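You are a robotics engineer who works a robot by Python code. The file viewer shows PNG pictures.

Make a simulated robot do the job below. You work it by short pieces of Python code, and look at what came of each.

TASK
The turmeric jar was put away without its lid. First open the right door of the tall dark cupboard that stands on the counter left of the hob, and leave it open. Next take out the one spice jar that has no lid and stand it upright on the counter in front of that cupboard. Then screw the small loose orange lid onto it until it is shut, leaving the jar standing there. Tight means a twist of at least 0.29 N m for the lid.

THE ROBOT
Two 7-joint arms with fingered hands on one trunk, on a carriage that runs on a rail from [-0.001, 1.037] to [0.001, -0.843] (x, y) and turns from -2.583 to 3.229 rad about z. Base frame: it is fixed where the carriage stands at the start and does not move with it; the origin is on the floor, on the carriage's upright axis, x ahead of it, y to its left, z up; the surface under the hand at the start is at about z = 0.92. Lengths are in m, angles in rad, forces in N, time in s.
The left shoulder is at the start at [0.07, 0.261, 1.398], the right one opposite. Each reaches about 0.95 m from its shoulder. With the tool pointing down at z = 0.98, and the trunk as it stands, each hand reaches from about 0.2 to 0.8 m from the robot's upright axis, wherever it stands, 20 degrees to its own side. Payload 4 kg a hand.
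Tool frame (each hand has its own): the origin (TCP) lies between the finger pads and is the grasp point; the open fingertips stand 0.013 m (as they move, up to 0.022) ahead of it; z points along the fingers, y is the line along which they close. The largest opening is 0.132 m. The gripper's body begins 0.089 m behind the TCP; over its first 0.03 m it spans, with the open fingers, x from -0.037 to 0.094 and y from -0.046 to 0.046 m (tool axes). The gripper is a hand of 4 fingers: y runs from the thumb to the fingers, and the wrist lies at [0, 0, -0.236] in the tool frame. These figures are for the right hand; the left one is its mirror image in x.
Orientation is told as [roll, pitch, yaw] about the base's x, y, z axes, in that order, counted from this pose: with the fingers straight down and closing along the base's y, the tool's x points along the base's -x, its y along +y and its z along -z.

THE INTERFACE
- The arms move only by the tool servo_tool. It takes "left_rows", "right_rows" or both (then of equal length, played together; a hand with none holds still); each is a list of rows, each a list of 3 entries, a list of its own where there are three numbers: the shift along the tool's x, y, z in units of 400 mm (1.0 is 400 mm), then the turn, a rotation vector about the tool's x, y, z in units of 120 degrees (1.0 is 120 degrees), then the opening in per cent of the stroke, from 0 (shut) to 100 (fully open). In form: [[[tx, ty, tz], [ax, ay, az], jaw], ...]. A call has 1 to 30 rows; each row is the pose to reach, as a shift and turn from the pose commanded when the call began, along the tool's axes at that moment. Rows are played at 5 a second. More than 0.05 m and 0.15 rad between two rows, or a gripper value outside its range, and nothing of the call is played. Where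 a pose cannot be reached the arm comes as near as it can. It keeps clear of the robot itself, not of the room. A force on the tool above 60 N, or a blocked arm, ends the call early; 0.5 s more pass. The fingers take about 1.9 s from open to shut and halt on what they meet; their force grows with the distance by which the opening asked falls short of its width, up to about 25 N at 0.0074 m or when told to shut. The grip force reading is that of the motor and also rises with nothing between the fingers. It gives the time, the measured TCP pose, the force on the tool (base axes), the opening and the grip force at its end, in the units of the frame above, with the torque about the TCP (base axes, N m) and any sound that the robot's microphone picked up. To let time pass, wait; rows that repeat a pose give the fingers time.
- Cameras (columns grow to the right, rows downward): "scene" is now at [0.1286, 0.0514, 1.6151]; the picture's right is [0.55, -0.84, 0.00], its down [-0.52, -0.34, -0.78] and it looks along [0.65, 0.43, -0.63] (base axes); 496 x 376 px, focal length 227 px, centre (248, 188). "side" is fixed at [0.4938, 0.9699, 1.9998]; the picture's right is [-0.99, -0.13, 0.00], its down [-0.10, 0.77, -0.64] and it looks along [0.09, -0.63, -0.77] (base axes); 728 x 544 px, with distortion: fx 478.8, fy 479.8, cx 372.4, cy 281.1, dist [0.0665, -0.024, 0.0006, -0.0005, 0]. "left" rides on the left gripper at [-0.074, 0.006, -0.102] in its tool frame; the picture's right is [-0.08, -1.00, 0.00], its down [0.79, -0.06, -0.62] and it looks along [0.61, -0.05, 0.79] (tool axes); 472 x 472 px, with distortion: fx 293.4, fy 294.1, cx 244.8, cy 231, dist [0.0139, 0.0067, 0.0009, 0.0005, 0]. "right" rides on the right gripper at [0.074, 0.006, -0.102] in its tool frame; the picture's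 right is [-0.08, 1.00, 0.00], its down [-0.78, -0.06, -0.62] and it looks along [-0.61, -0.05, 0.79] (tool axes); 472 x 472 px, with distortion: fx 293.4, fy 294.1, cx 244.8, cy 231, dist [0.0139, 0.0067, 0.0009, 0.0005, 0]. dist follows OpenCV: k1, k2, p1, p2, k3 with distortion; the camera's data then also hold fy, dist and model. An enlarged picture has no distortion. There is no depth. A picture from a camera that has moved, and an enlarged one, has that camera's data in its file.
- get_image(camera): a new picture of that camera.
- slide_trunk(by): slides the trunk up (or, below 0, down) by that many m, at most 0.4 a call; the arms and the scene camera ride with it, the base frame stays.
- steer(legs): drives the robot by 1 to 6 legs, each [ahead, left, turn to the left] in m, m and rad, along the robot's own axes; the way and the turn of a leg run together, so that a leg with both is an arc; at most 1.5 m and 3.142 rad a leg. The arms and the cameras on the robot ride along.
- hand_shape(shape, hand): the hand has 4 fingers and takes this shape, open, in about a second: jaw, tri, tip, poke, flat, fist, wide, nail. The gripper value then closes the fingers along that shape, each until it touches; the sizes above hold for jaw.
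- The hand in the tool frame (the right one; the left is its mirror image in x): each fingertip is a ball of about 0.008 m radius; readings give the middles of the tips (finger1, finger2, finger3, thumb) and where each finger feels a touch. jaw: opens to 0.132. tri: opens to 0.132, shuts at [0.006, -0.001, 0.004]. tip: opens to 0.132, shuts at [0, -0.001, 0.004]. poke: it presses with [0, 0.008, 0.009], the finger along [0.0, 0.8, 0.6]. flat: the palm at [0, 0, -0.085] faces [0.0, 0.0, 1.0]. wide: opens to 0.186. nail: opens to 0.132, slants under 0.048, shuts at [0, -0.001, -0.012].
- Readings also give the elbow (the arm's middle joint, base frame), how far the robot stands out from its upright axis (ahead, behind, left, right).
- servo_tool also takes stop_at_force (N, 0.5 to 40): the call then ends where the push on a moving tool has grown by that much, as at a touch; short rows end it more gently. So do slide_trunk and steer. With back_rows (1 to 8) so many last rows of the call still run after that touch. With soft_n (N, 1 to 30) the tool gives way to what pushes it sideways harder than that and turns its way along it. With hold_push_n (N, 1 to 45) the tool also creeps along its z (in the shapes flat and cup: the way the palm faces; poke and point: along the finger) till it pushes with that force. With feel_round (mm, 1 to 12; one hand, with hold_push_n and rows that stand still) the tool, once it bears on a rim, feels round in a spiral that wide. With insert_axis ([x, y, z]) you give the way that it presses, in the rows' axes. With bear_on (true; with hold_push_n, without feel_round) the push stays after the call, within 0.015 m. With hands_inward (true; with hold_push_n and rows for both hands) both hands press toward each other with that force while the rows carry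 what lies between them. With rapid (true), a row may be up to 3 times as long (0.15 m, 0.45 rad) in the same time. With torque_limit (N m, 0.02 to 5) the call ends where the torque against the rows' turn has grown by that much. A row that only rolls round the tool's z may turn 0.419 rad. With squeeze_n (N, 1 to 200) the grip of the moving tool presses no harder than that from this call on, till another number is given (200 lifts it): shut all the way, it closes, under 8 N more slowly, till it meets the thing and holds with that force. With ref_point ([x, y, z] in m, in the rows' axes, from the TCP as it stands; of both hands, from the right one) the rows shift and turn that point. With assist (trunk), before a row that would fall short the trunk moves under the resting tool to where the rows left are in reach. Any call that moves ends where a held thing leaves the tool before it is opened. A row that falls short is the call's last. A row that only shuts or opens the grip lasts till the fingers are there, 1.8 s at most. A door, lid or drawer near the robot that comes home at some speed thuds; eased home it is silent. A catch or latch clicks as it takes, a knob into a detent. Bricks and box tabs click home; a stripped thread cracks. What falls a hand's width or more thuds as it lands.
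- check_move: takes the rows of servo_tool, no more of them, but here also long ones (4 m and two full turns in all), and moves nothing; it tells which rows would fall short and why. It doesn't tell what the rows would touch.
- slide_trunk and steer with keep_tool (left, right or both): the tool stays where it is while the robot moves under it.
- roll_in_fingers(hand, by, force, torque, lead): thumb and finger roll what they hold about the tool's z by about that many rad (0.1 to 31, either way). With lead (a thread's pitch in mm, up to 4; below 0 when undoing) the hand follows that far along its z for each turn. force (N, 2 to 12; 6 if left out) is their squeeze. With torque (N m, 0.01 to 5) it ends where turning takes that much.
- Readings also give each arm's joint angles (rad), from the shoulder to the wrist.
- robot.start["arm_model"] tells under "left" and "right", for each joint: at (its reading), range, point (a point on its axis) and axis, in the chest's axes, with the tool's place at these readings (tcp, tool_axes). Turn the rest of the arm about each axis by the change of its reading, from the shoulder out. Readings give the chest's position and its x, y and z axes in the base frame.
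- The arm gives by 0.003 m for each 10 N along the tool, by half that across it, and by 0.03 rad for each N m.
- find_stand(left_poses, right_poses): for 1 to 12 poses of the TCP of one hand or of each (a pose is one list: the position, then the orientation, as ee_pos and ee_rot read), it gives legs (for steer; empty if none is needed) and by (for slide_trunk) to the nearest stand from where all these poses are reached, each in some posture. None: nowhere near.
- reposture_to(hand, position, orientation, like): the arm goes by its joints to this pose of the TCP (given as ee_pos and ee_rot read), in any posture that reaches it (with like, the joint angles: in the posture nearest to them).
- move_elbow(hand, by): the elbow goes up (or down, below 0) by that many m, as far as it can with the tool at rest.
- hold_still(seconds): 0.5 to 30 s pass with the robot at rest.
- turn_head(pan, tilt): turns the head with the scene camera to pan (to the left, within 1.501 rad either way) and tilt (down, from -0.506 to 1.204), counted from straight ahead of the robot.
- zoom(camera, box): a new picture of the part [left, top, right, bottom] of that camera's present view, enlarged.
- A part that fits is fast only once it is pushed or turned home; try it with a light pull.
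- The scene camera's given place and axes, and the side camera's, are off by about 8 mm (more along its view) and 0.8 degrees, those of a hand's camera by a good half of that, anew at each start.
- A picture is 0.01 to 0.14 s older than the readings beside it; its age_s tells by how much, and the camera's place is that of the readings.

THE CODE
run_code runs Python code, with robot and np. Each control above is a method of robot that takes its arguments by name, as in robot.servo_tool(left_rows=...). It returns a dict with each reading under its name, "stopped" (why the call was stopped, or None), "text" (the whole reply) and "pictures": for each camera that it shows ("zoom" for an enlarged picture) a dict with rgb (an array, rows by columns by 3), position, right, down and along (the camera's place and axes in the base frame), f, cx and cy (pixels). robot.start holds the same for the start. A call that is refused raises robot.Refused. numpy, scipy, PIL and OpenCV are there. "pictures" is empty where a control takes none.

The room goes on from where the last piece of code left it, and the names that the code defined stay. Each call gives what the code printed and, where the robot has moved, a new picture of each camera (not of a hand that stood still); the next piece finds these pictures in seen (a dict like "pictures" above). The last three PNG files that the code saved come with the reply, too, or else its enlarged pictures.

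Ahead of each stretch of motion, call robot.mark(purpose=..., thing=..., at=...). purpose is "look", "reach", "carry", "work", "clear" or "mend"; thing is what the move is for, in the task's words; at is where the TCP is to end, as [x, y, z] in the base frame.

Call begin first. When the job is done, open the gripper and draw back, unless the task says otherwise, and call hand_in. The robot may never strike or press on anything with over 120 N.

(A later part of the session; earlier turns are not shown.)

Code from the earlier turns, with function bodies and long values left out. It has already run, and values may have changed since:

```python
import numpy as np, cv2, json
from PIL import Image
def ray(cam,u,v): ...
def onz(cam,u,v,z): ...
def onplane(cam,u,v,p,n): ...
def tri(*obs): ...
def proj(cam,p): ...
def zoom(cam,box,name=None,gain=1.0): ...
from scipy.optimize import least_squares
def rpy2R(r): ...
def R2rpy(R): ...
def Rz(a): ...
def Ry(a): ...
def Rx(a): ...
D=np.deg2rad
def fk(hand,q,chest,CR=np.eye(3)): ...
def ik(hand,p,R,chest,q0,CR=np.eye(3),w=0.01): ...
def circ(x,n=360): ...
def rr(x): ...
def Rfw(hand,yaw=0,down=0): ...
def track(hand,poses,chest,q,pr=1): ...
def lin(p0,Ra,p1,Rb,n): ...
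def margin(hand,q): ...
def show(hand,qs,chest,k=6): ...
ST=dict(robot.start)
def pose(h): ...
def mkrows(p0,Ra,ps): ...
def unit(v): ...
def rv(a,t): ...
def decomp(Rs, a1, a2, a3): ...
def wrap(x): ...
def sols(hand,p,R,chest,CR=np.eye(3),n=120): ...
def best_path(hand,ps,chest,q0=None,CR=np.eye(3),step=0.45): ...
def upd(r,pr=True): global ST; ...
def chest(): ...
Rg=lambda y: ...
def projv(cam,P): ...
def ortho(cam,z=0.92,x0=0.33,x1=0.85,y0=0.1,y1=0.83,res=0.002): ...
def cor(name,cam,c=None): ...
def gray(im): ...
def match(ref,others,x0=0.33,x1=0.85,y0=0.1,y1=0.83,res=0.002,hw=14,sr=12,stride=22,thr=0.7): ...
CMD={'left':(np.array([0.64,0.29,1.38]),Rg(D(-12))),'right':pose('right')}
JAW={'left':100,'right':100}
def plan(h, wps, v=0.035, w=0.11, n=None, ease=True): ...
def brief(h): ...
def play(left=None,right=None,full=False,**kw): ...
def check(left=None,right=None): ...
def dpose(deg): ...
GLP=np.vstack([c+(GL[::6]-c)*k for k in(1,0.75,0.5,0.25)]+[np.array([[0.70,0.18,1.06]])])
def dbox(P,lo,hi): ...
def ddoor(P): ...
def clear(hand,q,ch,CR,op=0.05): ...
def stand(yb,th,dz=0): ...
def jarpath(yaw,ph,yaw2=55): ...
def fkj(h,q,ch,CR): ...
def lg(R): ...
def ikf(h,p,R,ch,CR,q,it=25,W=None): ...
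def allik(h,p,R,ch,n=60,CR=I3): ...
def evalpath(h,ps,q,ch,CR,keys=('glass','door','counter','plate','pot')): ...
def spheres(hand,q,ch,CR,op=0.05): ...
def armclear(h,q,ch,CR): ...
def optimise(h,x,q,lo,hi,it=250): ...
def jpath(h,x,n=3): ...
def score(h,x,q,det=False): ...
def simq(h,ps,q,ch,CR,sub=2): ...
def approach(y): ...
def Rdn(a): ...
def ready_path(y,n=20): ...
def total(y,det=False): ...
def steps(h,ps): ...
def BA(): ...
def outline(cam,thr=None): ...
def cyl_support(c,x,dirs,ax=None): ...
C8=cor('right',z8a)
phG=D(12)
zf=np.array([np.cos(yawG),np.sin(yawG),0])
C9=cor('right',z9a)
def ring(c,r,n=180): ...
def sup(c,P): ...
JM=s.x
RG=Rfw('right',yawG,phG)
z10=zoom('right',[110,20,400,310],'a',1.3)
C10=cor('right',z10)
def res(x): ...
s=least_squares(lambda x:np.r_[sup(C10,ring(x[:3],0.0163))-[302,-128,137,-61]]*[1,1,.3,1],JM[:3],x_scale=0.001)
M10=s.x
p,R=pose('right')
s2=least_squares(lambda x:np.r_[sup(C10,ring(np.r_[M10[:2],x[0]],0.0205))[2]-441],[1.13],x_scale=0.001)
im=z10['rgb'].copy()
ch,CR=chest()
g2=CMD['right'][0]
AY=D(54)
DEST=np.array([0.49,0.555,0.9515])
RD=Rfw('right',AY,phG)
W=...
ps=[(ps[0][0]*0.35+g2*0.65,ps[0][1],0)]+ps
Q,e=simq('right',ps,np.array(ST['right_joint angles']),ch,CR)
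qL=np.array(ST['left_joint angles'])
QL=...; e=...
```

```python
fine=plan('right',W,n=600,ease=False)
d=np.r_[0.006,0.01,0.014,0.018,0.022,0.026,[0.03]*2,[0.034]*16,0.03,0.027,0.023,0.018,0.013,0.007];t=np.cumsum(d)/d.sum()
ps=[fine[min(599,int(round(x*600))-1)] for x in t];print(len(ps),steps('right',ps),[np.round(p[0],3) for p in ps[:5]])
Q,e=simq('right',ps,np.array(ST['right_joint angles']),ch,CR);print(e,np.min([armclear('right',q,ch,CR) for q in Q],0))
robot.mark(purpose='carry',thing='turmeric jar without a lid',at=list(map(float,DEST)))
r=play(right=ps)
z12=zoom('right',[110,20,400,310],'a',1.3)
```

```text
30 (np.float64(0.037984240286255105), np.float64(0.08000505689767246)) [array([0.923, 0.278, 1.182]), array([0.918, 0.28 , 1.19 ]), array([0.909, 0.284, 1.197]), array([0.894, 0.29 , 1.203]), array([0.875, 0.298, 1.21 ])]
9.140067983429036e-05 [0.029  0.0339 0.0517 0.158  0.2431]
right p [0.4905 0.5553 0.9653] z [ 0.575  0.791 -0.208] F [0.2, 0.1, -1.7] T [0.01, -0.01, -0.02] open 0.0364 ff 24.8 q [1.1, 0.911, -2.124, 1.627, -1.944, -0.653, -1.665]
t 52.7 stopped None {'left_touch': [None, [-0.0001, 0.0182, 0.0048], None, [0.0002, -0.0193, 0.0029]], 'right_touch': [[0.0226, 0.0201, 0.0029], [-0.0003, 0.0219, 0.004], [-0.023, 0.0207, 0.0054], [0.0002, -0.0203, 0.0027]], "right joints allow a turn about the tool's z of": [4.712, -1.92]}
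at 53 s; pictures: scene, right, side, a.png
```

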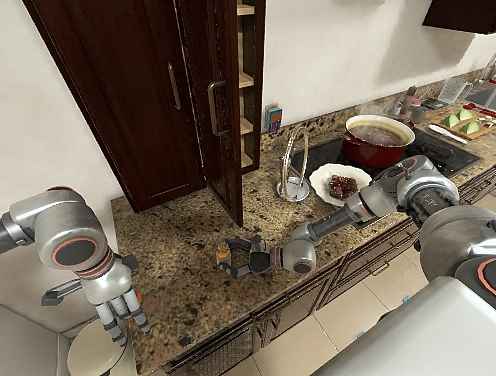

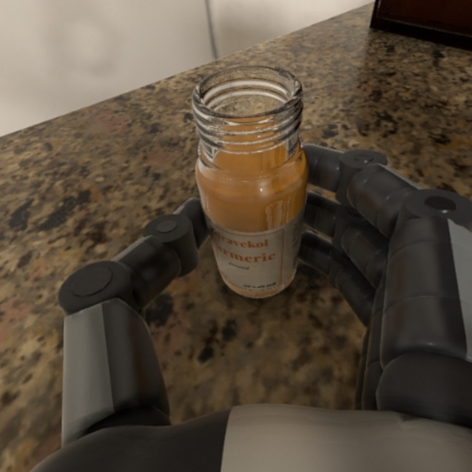

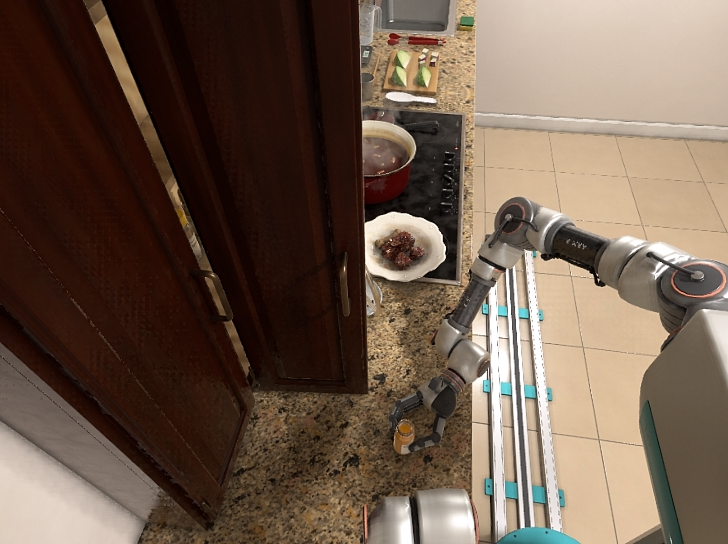

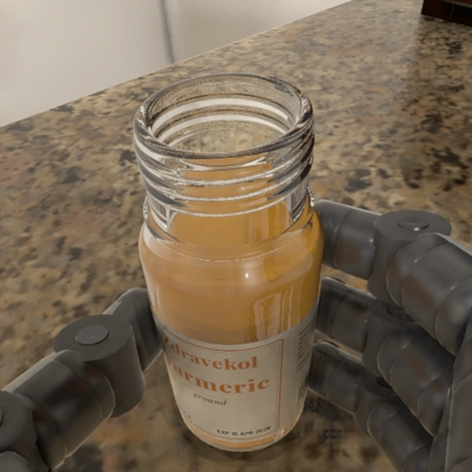

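```python
p0=CMD['right'][0].copy()
ps=[(p0-[0,0,d],RD,0) for d in (0.004,0.0075,0.0095,0.011,0.012,0.013,0.014,0.015,0.016,0.017,0.018,0.019,0.02)]
r=play(right=ps,stop_at_force=3,full=True)
```

```text
t: 54.4
left_ee_pos: [0.4309, 0.8007, 1.0907]
left_ee_rot: [0.001, 0.002, 1.56]
left_force: [0.0, -0.1, -0.7]
left_wrist_torque: [-0.02, 0.01, 0.02]
left_opening: 0.034
left_finger_force: 11.4
left_shape: tip
left_fingertips: [[-0.0227, 0.0777, 0.0038], [0.0008, 0.0244, 0.0049], [0.0235, 0.0778, 0.0042], [-0.0001, -0.0268, 0.003]]
left_touch: [-, [-0.0001, 0.0184, 0.0055], -, [-0.0002, -0.0192, 0.0023]]
left_joint angles: [1.381, 0.539, -1.546, 1.916, -1.747, 1.555, 1.377]
left_elbow: [0.4059, 1.132, 1.3357]
right_ee_pos: [0.489, 0.5549, 0.9554]
right_ee_rot: [0.009, 1.36, -2.191]
right_force: [-0.2, 0.3, 0.7]
right_wrist_torque: [-0.04, 0.03, -0.01]
right_opening: 0.0364
right_finger_force: 24.5
right_shape: jaw
right_fingertips: [[0.0235, 0.0249, 0.0052], [-0.0005, 0.0278, 0.0057], [-0.0229, 0.0267, 0.0049], [0.0, -0.0258, 0.0032]]
right_touch: [[0.0235, 0.0194, 0.0033], [0.0002, 0.0218, 0.004], [-0.0232, 0.0207, 0.005], [-0.0001, -0.0199, 0.0025]]
right_joint angles: [1.087, 0.888, -2.142, 1.59, -1.941, -0.681, -1.665]
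right_elbow: [0.2801, 0.1743, 1.2652]
right joints allow a turn about the tool's z of: [4.712, -1.92]
trunk travel left (down, up): [-0.877, 0.063]
robot x, y, heading: [-0.0045, 0.7135, -0.014]
stands out: [0.537, 0.219, 0.537, 1.766]
chest position: [-0.0004, 0.7108, 1.4002]
chest axes: [[0.9999, -0.0125, 0.0001], [0.0125, 0.9999, 0.0], [-0.0001, 0.0, 1.0]]
head pan, tilt: [-0.499, 0.752]
stopped in row 6 (right hand): the force on the tool changed by as much as was asked; the commanded pose now lies on the row's line, as far along as the tool got
at 54 s; pictures: scene, right, side
```

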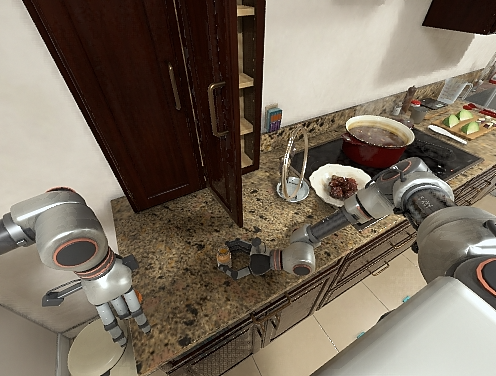

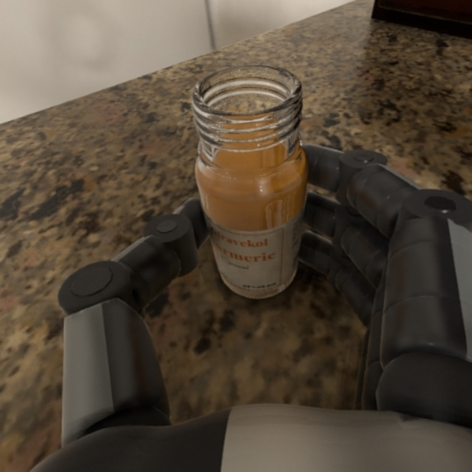

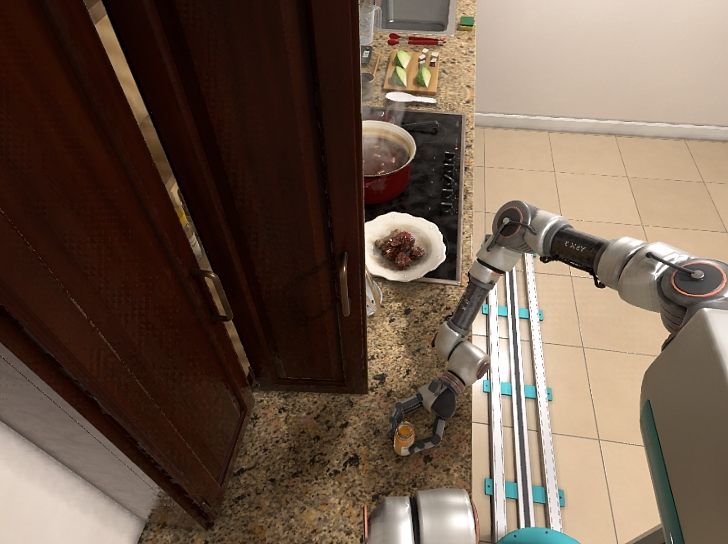

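```python
ALPHA=D(62);RLd=Rdn(ALPHA)
pR,RRm=pose('right');mouth=pR+RRm@np.array([0.059,0.0008,-0.0125]);print(mouth)
hov=mouth+[0,0,0.0165+0.022]-RLd@np.array([0,-0.0015,0])
psL=plan('left',[((CMD['left'][0]+hov)/2+[0,0,0.01],Rdn(D(74)),0),(hov,RLd,0)],n=14)
psR=[(*CMD['right'],j) for j in [30,35,39]+[39]*11]
print(steps('left',psL))
robot.mark(purpose='carry',thing='small loose orange lid',at=list(map(float,hov-[0,0,0.022])))
r=play(left=psL,right=psR);print(ST['left_fingertips'],ST['right_fingertips'])
z13r=zoom('right',[110,0,400,290],'a',1.3);z13l=zoom('left',[130,60,370,300],'b',1.4);z13s=zoom('scene',[185,205,275,295],'c',1.3)
```

```text
[0.4896 0.5546 1.0157]
(np.float64(0.02213404609880486), np.float64(0.04661478895032995))
left p [0.4884 0.5542 1.0529] z [-0.002  0.001 -1.   ] F [0.6, -0.2, -1.0] T [0.05, 0.0, 0.04] open 0.034 ff 12.3 q [1.351, -0.154, -1.58, 1.101, -1.775, 1.497, 0.792]
right p [0.489  0.5545 0.9552] z [ 0.572  0.792 -0.211] F [0.0, 0.3, -0.4] T [0.0, -0.03, -0.01] open 0.0523 ff 0.0 q [1.086, 0.887, -2.142, 1.588, -1.941, -0.682, -1.663]
t 57.6 stopped None {'left_touch': [None, [0.0005, 0.0172, 0.0057], None, [0.0002, -0.0205, 0.003]], "left joints allow a turn about the tool's z of": [3.665, -2.269], "right joints allow a turn about the tool's z of": [4.712, -1.92]}
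[[-0.0227, 0.0777, 0.0038], [0.0008, 0.0244, 0.0049], [0.0235, 0.0778, 0.0042], [-0.0001, -0.0268, 0.003]] [[0.0239, 0.0336, 0.005], [-0.0002, 0.0339, 0.0043], [-0.0228, 0.0342, 0.0055], [0.0, -0.0353, 0.0031]]
at 58 s; pictures: scene, right, left, side, a.png, b.png, c.png
```

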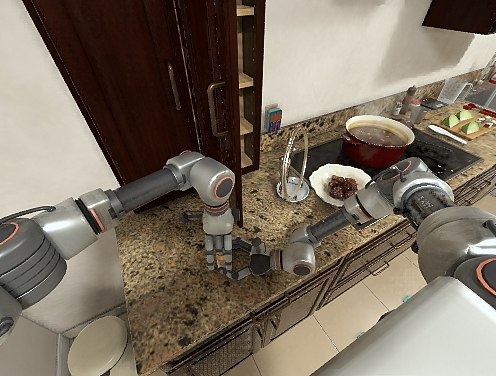

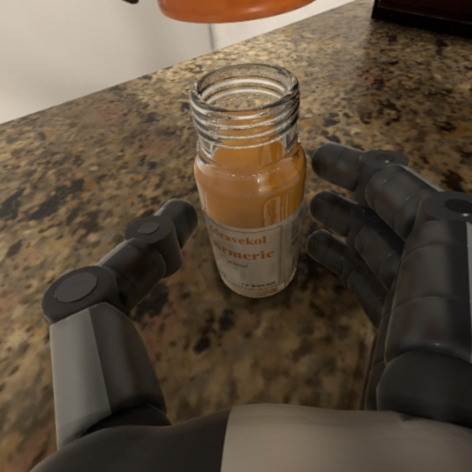

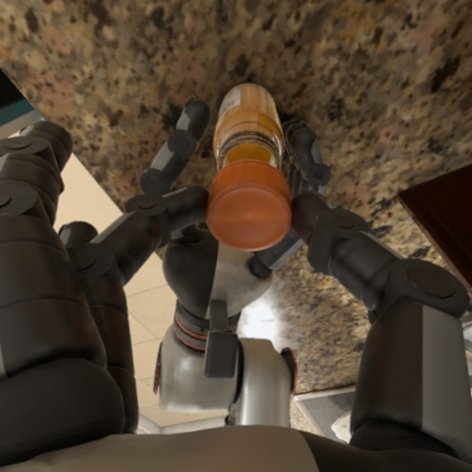

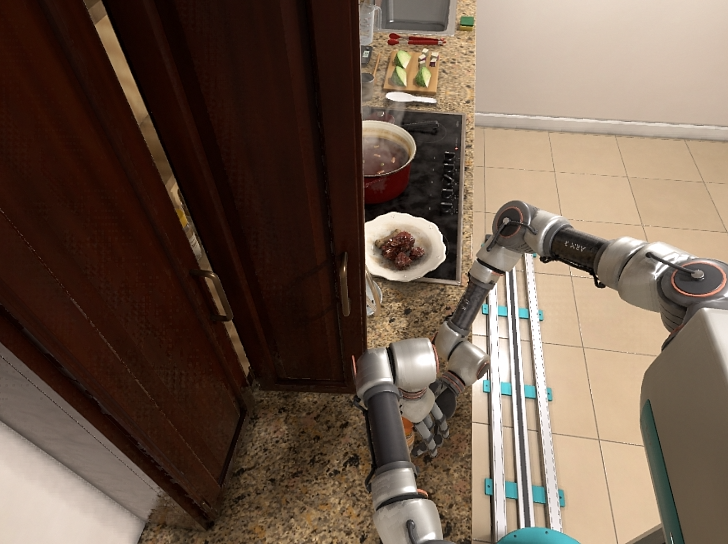

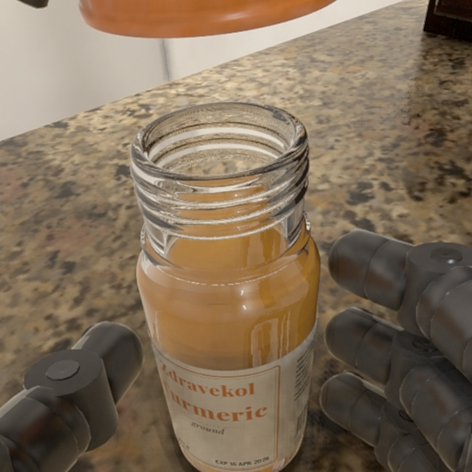

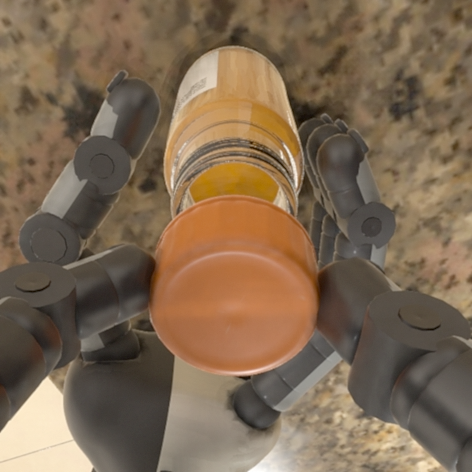

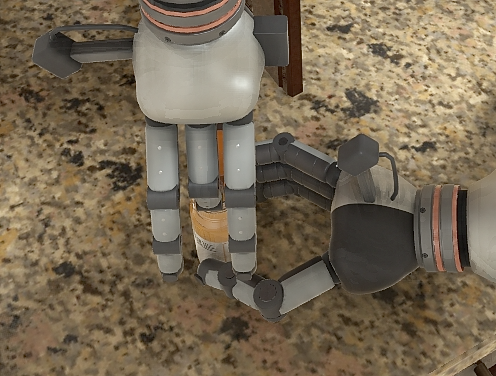

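```python
S13={k:dict(v) for k,v in seen.items()}
pl0=CMD['left'][0].copy()
psL=[(pl0-[0,0,d],RLd,0) for d in (0.002,0.005,0.008,0.011,0.0125,0.013,0.013)]
psR=[(*CMD['right'],j) for j in (35,31,20,5,0,0,0)]
r=play(left=psL,right=psR);print(ST['right_fingertips'])
z14r=zoom('right',[130,0,350,220]);z14l=zoom('left',[165,85,335,255])
for z,n in((z14r,'a'),(z14l,'b')): Image.fromarray(cv2.resize((255*(z['rgb']/255.)**(1/1.3)).astype(np.uint8),None,fx=2,fy=2,interpolation=cv2.INTER_CUBIC)).save(n+'.png')
```

```text
left p [0.4894 0.5553 1.042 ] z [-0.002  0.    -1.   ] F [-0.4, 0.1, -0.3] T [0.02, -0.01, -0.03] open 0.034 ff 11.8 q [1.335, -0.154, -1.59, 1.093, -1.785, 1.48, 0.78]
right p [0.489  0.5545 0.9553] z [ 0.574  0.791 -0.21 ] F [0.2, 0.7, 0.7] T [-0.03, 0.02, 0.02] open 0.0395 ff 25.4 q [1.087, 0.888, -2.142, 1.59, -1.941, -0.682, -1.663]
t 59.3 stopped None {'left_touch': [None, [-0.0008, 0.0175, 0.0052], None, [0.0004, -0.0203, 0.0025]], 'right_touch': [[0.0227, 0.0206, 0.0018], [-0.0001, 0.0218, 0.0041], [-0.0228, 0.0221, 0.0049], [-0.0003, -0.0201, 0.0012]], "left joints allow a turn about the tool's z of": [3.665, -2.269], "right joints allow a turn about the tool's z of": [4.712, -1.92]}
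[[0.023, 0.0253, 0.0034], [-0.0004, 0.0278, 0.0054], [-0.0226, 0.0272, 0.0056], [-0.0003, -0.0265, 0.0021]]
at 59 s; pictures: scene, right, left, side, a.png, b.png
```

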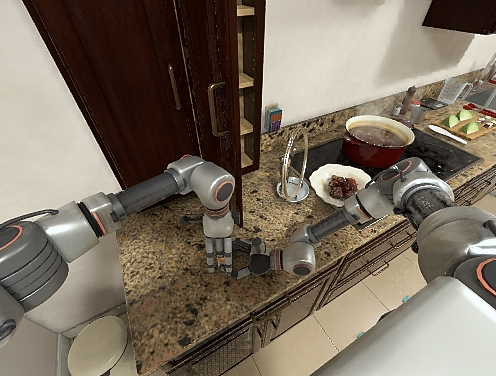

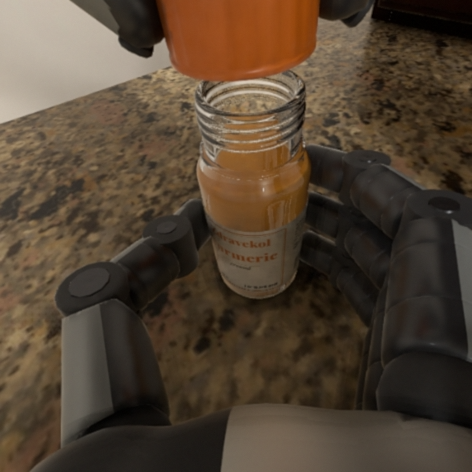

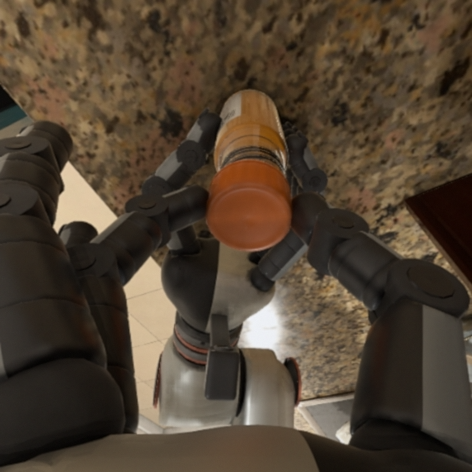

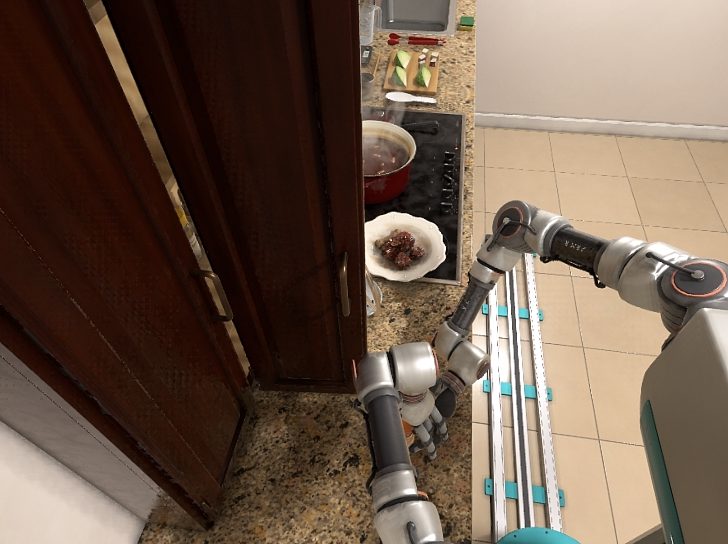

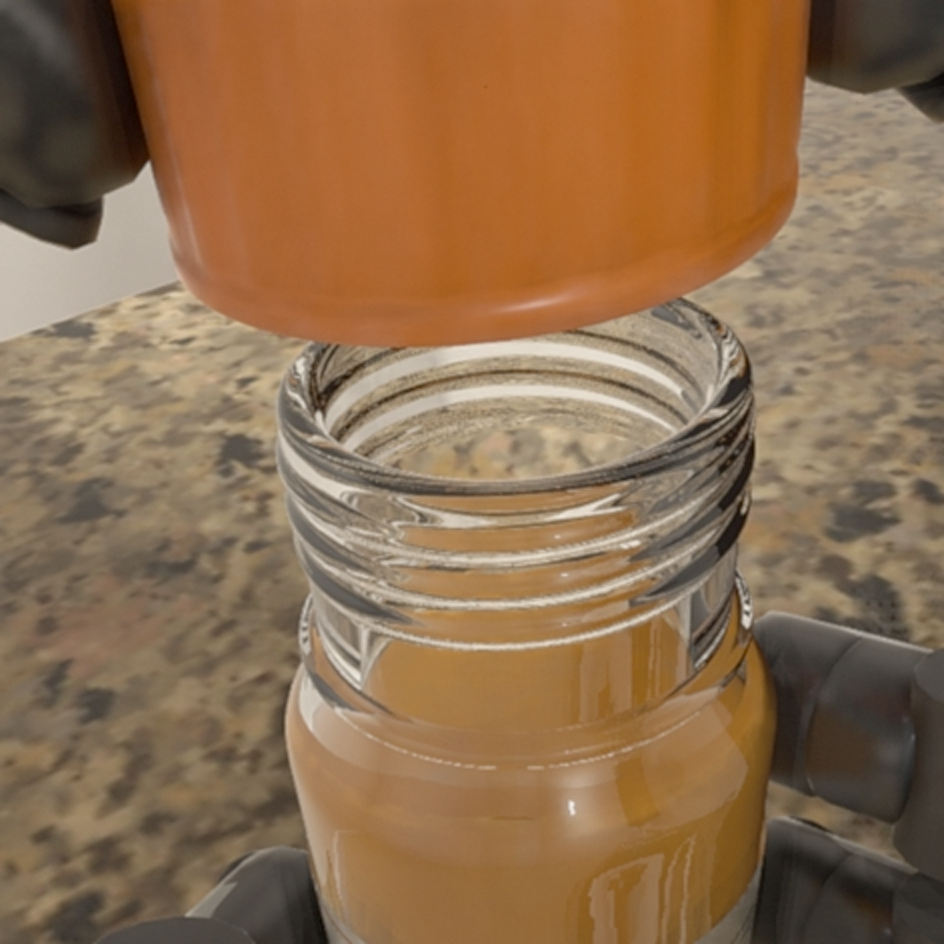

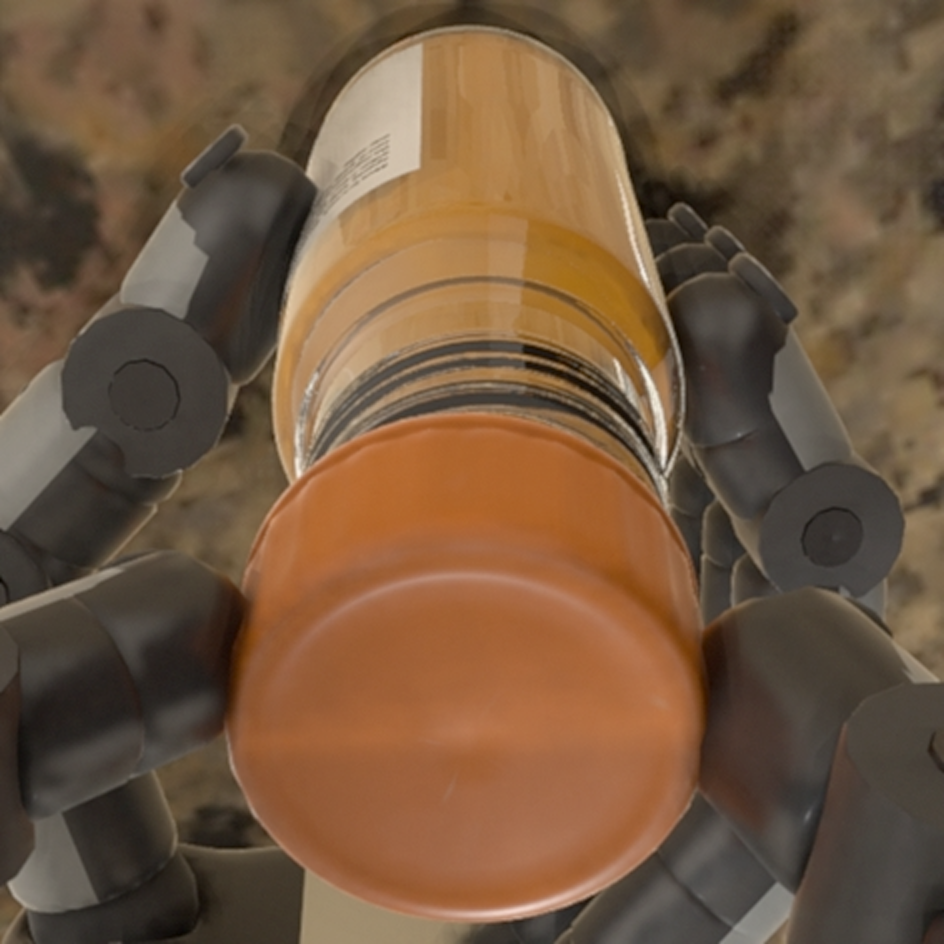

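```python
S14={k:dict(v) for k,v in seen.items()};CRr=cor('right',z14r);CLl=cor('left',z14l)
def dist_to(c,P,pts):
    uv=projv(c,P);pts=np.array(pts)/2.;out=[];cen=uv.mean(0)
    for q in pts:
        i=np.linalg.norm(uv-q,axis=1).argmin();t=uv[(i+1)%len(uv)]-uv[i-1];n=np.array([t[1],-t[0]]);n/=np.linalg.norm(n)
        if n@(uv[i]-cen)<0:n=-n
        out.append((q-uv[i])@n)
    return np.array(out)
def ring(c,r,n=720):
    t=np.linspace(0,2*np.pi,n,endpoint=False);return np.c_[np.cos(t),np.sin(t),0*t]*r+c
lidR=[(174,255),(183,283),(215,310),(300,339),(420,347),(560,332),(680,296),(760,252),(795,205)]
mouR=[(279,400),(292,368),(312,346),(690,299),(730,327),(751,372),(480,498),(350,470),(640,470)]
lidLb=[(244,590),(262,525),(310,465),(400,420),(470,411),(560,430),(650,490),(690,560)]
lidLt=[(228,720),(236,770),(262,815),(350,895),(480,920),(600,893),(690,805)]
basL=[(470,25),(400,42),(540,46),(590,88),(355,78)]
def shift(c,d): o=dict(c);o['position']=c['position']+d;return o
def res(x):
    J=x[:3];L=x[3:6];rl,rm,hl=x[6:9];cl=shift(CLl,x[9:12]);hj,rb=x[12:14]
    return np.r_[dist_to(CRr,ring(L,rl),lidR),dist_to(CRr,ring(J,rm),mouR)*np.r_[[1]*6,[.4]*3],dist_to(cl,ring(L,rl),lidLb),dist_to(cl,ring(L+[0,0,hl-0.001],rl-0.0004),lidLt),
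      dist_to(cl,ring(J-[0,0,hj-0.002],rb),basL),sup(cl,ring(J-[0,0,0.029],0.0218))[:2]-[685/2,-272/2],sup(CRr,ring(J-[0,0,0.029],0.0218))[:2]-[777/2,-285/2],
      (rl-0.0192)/0.0003,(rm-0.0163)/0.0003,(hl-0.0175)/0.0005,x[9:12]/0.002,(hj-0.0955)/0.001,(rb-0.0215)/0.0005]
s=least_squares(res,[0.4896,0.5546,1.0157,0.4896,0.5546,1.0255,0.0192,0.0163,0.0175,0,0,0,0.0955,0.0215],x_scale=0.001,diff_step=None)
print(s.x,np.round(s.fun,1));off=s.x[:3]-s.x[3:6];print('mouth-lid',off*1000,'along/left',off@[np.cos(AY),np.sin(AY),0]*1000,off@[-np.sin(AY),np.cos(AY),0]*1000)
cov=np.linalg.inv(s.jac.T@s.jac);print(np.sqrt(np.diag(cov))*1000)
pl,Rl=pose('left');print('lid bottom in left tool',Rl.T@(s.x[3:6]-s.x[9:12]-pl))
# each camera alone
a=least_squares(lambda x:np.r_[dist_to(CRr,ring(x[3:6],0.0192),lidR),dist_to(CRr,ring(x[:3],0.0163),mouR)],s.x[:6],x_scale=0.001);print('right only',a.x,(a.x[:3]-a.x[3:])*1000)
FIT=s.x
```

```text
[ 0.4901  0.5537  1.0144  0.4881  0.5529  1.0256  0.0195  0.0166  0.0182
 -0.0051  0.0008  0.0009  0.0971  0.0222] [ 0.4  1.1  1.4  1.7  0.7 -0.4 -2.  -1.9  0.3 -1.5 -1.5 -1.   2.   1.1
  1.7  0.5 -1.2  0.4 -0.2  0.6  1.1  0.3  0.1 -1.2 -0.2  1.  -1.4 -1.5
 -3.1  0.6  0.7  2.5  0.1  1.9  2.6 -1.8 -3.9  1.9  1.5 -0.4  2.3 -0.2
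  0.8  1.2  1.3 -2.6  0.4  0.5  1.6  1.4]
mouth-lid [  1.9647   0.7885 -11.1871] along/left 1.7927076556534625 -1.126035066513105
[0.2914 0.4051 0.2268 0.2622 0.376  0.1746 0.097  0.115  0.3199 0.348
 0.6023 0.5783 0.9564 0.3593]
lid bottom in left tool [ 0.001  -0.0049  0.0173]
right only [0.4892 0.552  1.0153 0.4873 0.552  1.026 ] [  1.9057   0.0015 -10.7329]
at 59 s; pictures: none, as the robot has not moved
```

```python
pl0=CMD['left'][0]+[0.0019,0.0004,0]
ps=[(pl0-[0,0,d],RLd,0) for d in (0.002,0.005,0.0075,0.0095,0.011,0.0125,0.014,0.0155,0.017,0.0185,0.02,0.0215,0.023,0.0245,0.026)]
r=play(left=ps,stop_at_force=3);print(r['text'].split('\n')[-2:]);print(ST['left_fingertips']);brief('right')
z15r=zoom('right',[130,0,350,220]);z15l=zoom('left',[165,85,335,255])
def big(z,n): Image.fromarray(cv2.resize((255*(z['rgb']/255.)**(1/1.3)).astype(np.uint8),None,fx=2,fy=2,interpolation=cv2.INTER_CUBIC)).save(n+'.png')
big(z15r,'a');big(z15l,'b')
```

```text
left p [0.4888 0.5555 1.0194] z [-0.003  0.001 -1.   ] F [1.4, -0.1, 1.3] T [0.02, 0.02, 0.01] open 0.034 ff 12.3 q [1.306, -0.161, -1.609, 1.061, -1.801, 1.45, 0.763]
t 62.8 stopped stopped in row 15 (left hand): the force on the tool changed by as much as was asked; the commanded pose now lies on the row's line, as far along as the tool got {'left_touch': [None, [0.0002, 0.0178, 0.0055], None, [-0.0004, -0.0195, 0.0016]], 'right_touch': [[0.0224, 0.0213, 0.0024], [0.0, 0.0217, 0.0035], [-0.0232, 0.0226, 0.005], [-0.0001, -0.0207, 0.0004]], "left joints allow a turn about the tool's z of": [3.665, -2.269], 'stopped in row 15 (left hand)': "the force on the tool changed by as much as was asked; the commanded pose now lies on the row's line, as far along as the tool got"}
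['head pan, tilt: [-0.499, 0.752]', "stopped in row 15 (left hand): the force on the tool changed by as much as was asked; the commanded pose now lies on the row's line, as far along as the tool got"]
[[-0.0227, 0.0777, 0.0038], [0.0001, 0.0233, 0.0054], [0.0235, 0.0778, 0.0042], [-0.0001, -0.0268, 0.003]]
right p [0.4888 0.5546 0.9553] z [ 0.576  0.79  -0.21 ] F [-0.7, 0.7, 0.2] T [-0.1, -0.09, 0.0] open 0.0394 ff 25.2 q [1.086, 0.888, -2.142, 1.59, -1.941, -0.682, -1.667]
at 63 s; pictures: scene, left, side, a.png, b.png
```

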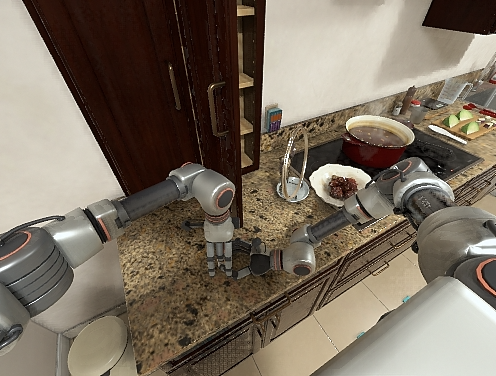

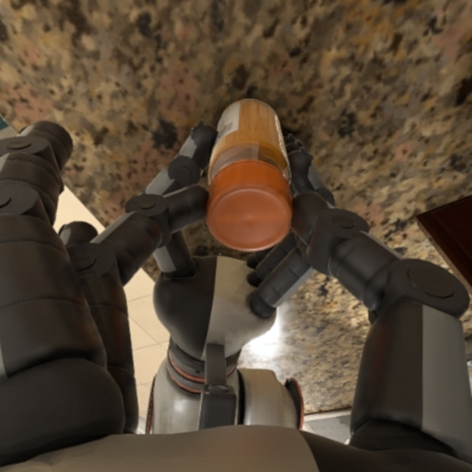

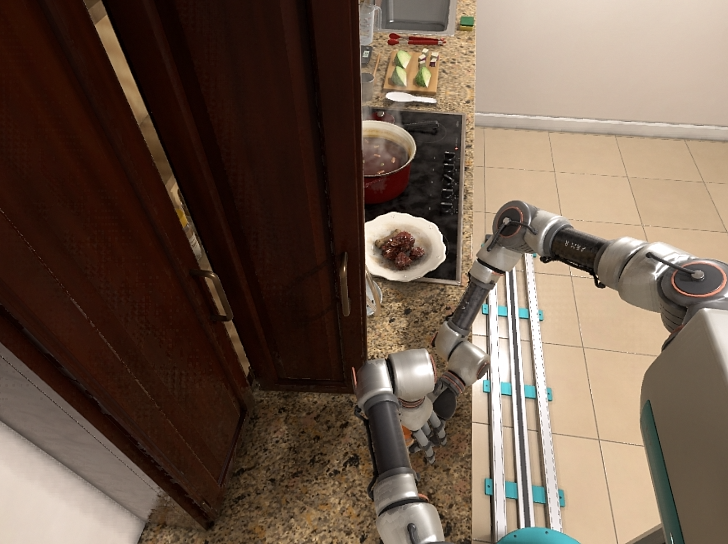

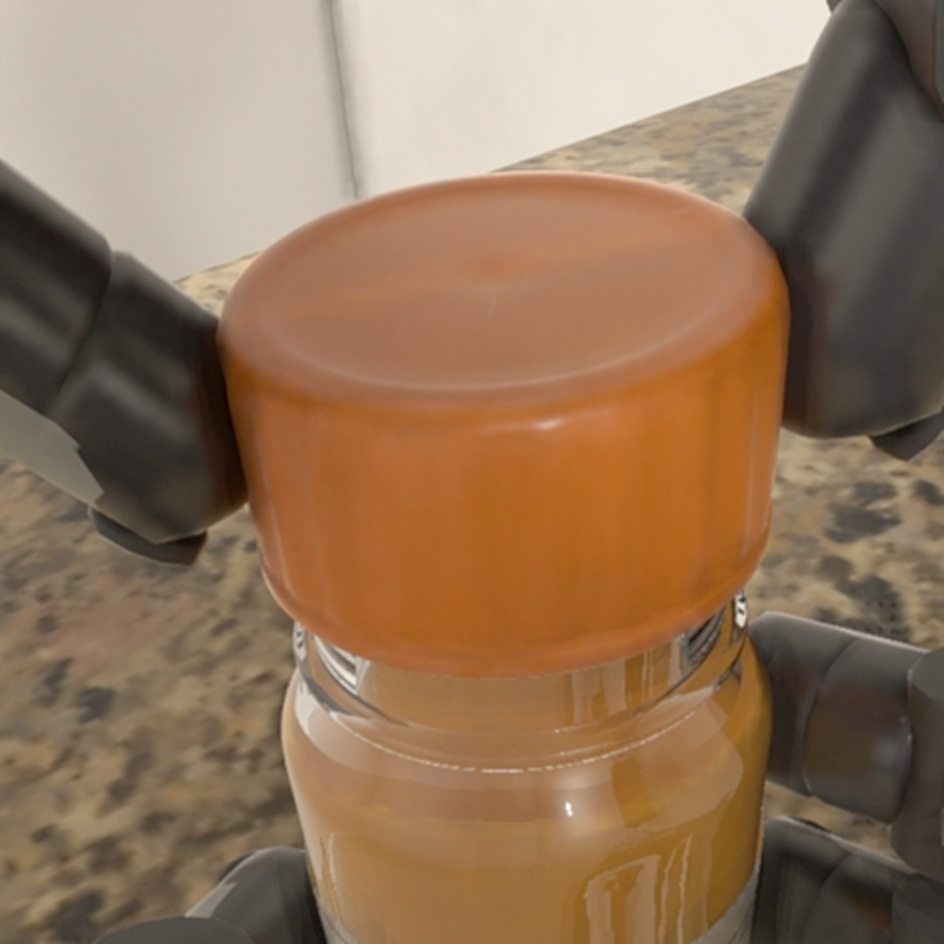

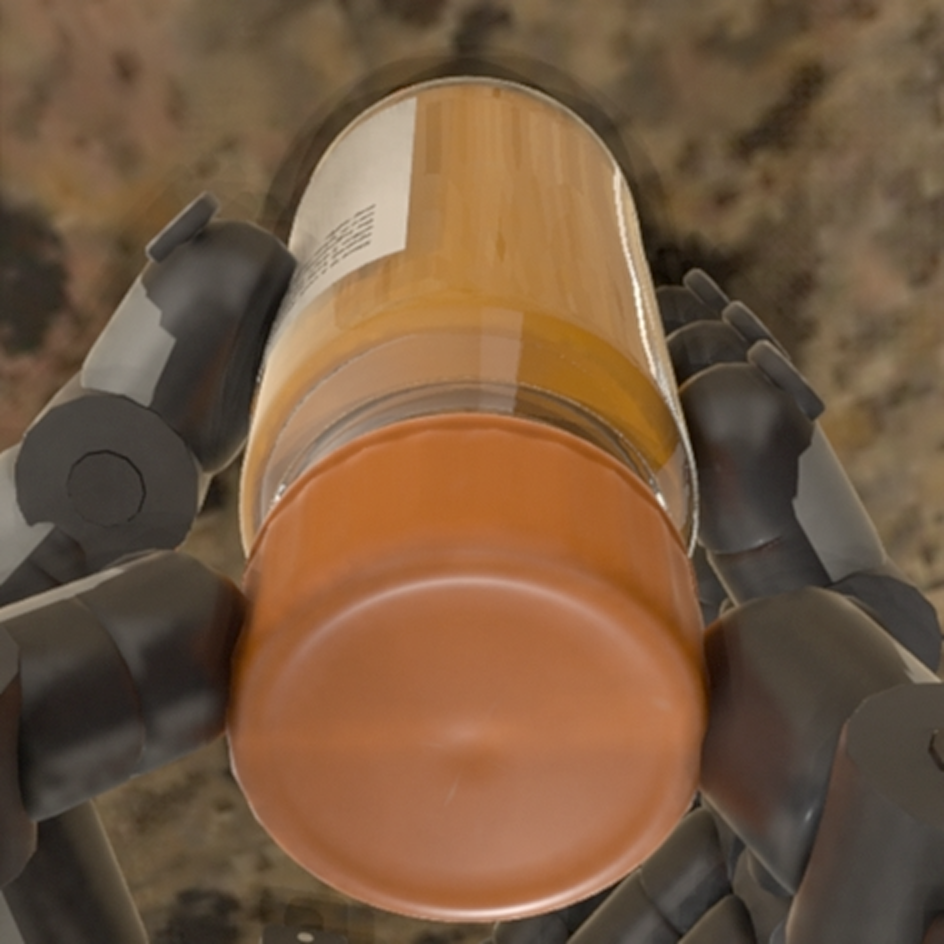

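```python
robot.mark(purpose='work',thing='small loose orange lid',at=[0.489,0.5555,1.015])
r=upd(robot.roll_in_fingers(hand='left',by=3.2,force=8,torque=0.36,lead=3.0))
CMD['left']=pose('left')
z16r=zoom('right',[130,0,350,220]);z16l=zoom('left',[165,85,335,255]);big(z16r,'a');big(z16l,'b')
```

```text
t: 71.5
left_ee_pos: [0.4902, 0.5536, 1.0179]
left_ee_rot: [0.002, -0.001, -2.111]
left_force: [0.6, -0.6, -0.2]
left_mean force: [0.09, 0.01, 0.14]
left_wrist_torque: [-0.01, -0.03, -0.02]
left_opening: 0.0452
left_finger_force: 0.2
left_shape: tip
left_fingertips: [[-0.0229, 0.0982, -0.0088], [-0.0004, 0.0298, 0.0047], [0.0229, 0.1026, -0.0125], [-0.0002, -0.0328, 0.0041]]
left_joint angles: [1.384, -0.178, -1.752, 1.052, -1.662, 1.351, -2.414]
left_elbow: [0.4268, 0.8706, 1.3272]
right_ee_pos: [0.4891, 0.5544, 0.9551]
right_ee_rot: [0.012, 1.361, -2.188]
right_force: [1.0, -1.7, -0.6]
right_mean force: [-0.05, -0.1, -0.11]
right_wrist_torque: [-0.04, -0.03, 0.0]
right_opening: 0.038
right_finger_force: 25.0
right_shape: jaw
right_fingertips: [[0.0231, 0.0245, 0.0048], [-0.0002, 0.0267, 0.0052], [-0.0232, 0.0268, 0.0034], [0.0002, -0.0274, 0.0026]]
right_touch: [[0.0228, 0.0196, 0.0027], [0.0001, 0.0222, 0.0045], [-0.0231, 0.0215, 0.0059], [0.0, -0.0197, 0.0023]]
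right_joint angles: [1.084, 0.885, -2.142, 1.585, -1.943, -0.684, -1.663]
right_elbow: [0.2808, 0.1736, 1.2688]
trunk travel left (down, up): [-0.877, 0.063]
robot x, y, heading: [-0.0045, 0.7135, -0.014]
stands out: [0.606, 0.218, 0.537, 1.766]
chest position: [-0.0011, 0.7116, 1.4]
chest axes: [[0.9999, -0.0125, 0.0], [0.0125, 0.9999, 0.0001], [0.0, -0.0001, 1.0]]
head pan, tilt: [-0.499, 0.752]
fingers rolled: 3.194
strokes: 2
at 71 s; pictures: scene, left, side, a.png, b.png
```

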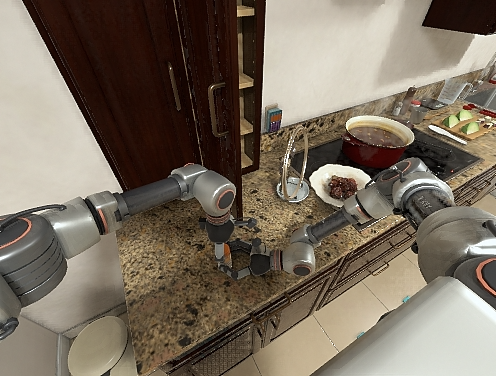

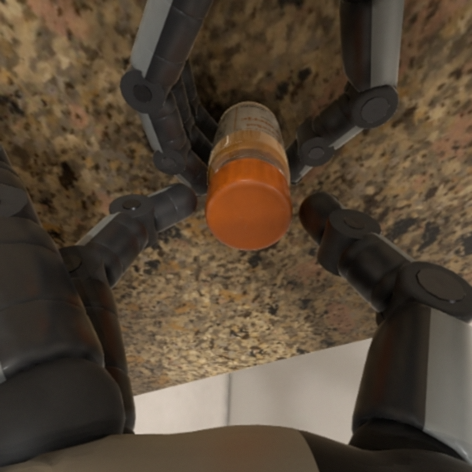

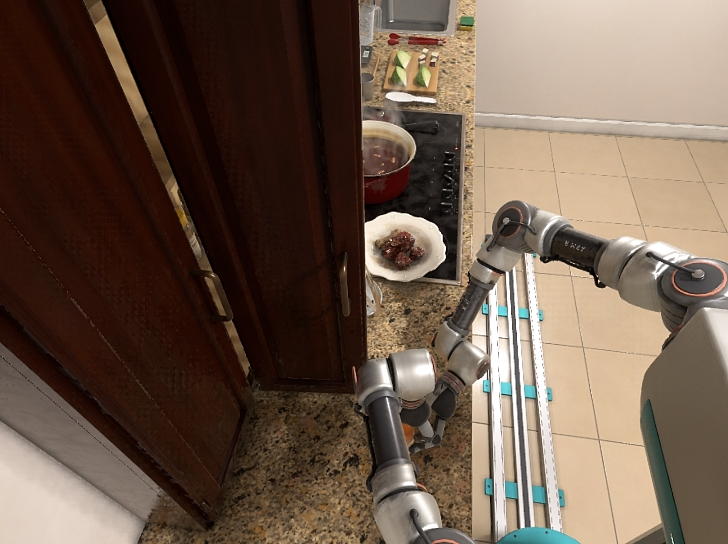

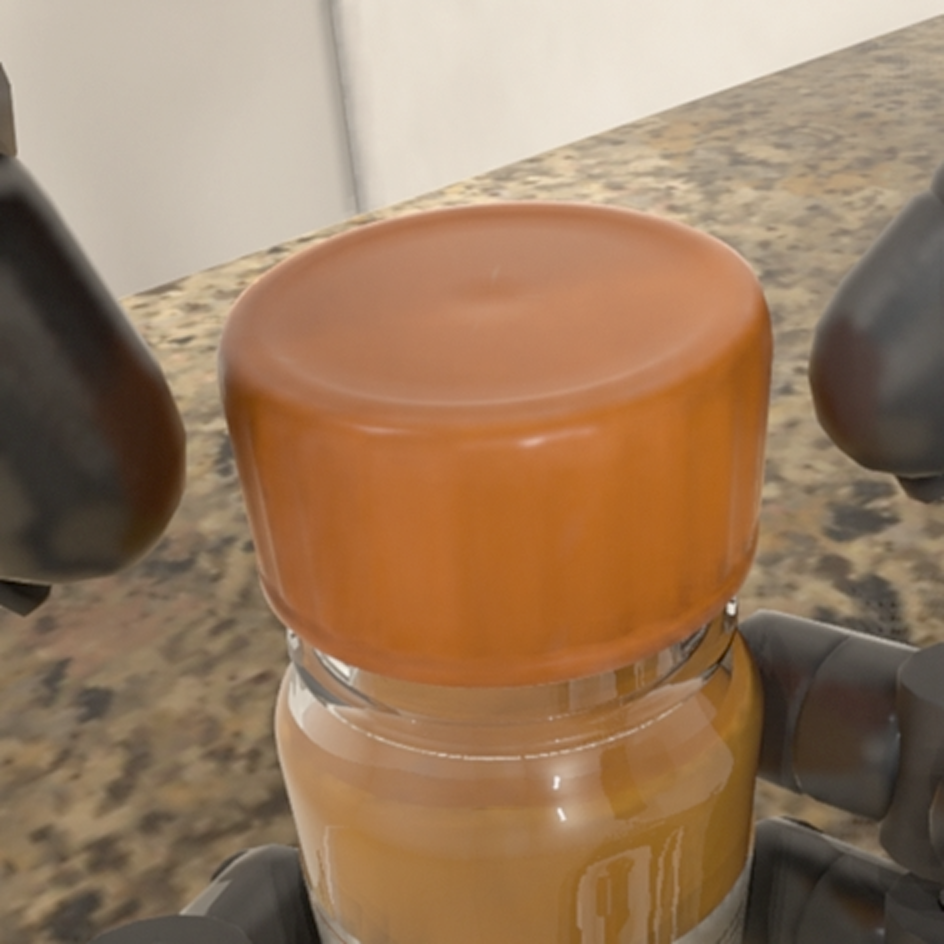

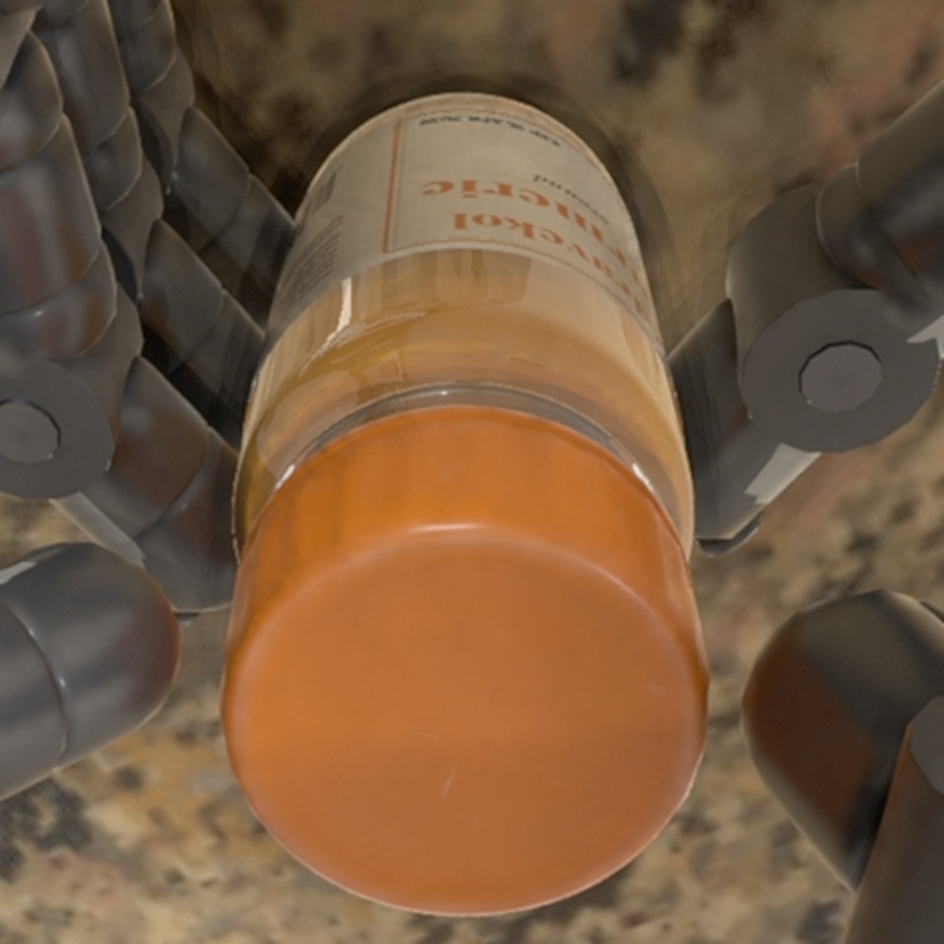

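```python
print('right cam r,z',np.linalg.norm(cor('right',z16r)['position'][:2]-[0.49,0.554]),cor('right',z16r)['position'][2])
def roll_rows(angs,jaws,dz=None):
    return [[[0,0,0 if dz is None else float(dz[i])/0.4],[0,0,float(a)/D(120)],float(j)] for i,(a,j) in enumerate(zip(angs,jaws))]
REF=[0,-0.0015,0]
d=np.array([0,0.12,0.24,0.33,0.36,0.36,0.36,0.36,0.36,0.33,0.2,0.08]);angs=-np.cumsum(d);print(angs[-1])
rows=roll_rows(angs,[39]*len(angs))
r=upd(robot.servo_tool(left_rows=rows,ref_point=REF),False);print(r['stopped']);brief('left');brief('right')
CMD['left']=pose('left');JAW['left']=39
z17r=zoom('right',[130,0,350,220]);z17l=zoom('left',[165,85,335,255]);big(z17r,'a');big(z17l,'b')
```

```text
right cam r,z 0.09137373376148786 1.0544030436542267
-3.0999999999999996
None
left p [0.4876 0.5542 1.0174] z [-0.007  0.001 -1.   ] F [0.5, 0.5, 0.4] T [0.05, 0.0, 0.02] open 0.0504 ff 0.1 q [1.34, -0.166, -1.682, 1.061, -1.73, 1.4, 0.681]
right p [0.4895 0.5542 0.9559] z [ 0.574  0.791 -0.21 ] F [0.3, -0.3, 0.6] T [-0.03, 0.03, 0.04] open 0.0385 ff 24.6 q [1.084, 0.887, -2.142, 1.585, -1.943, -0.684, -1.662]
at 75 s; pictures: scene, left, side, a.png, b.png
```

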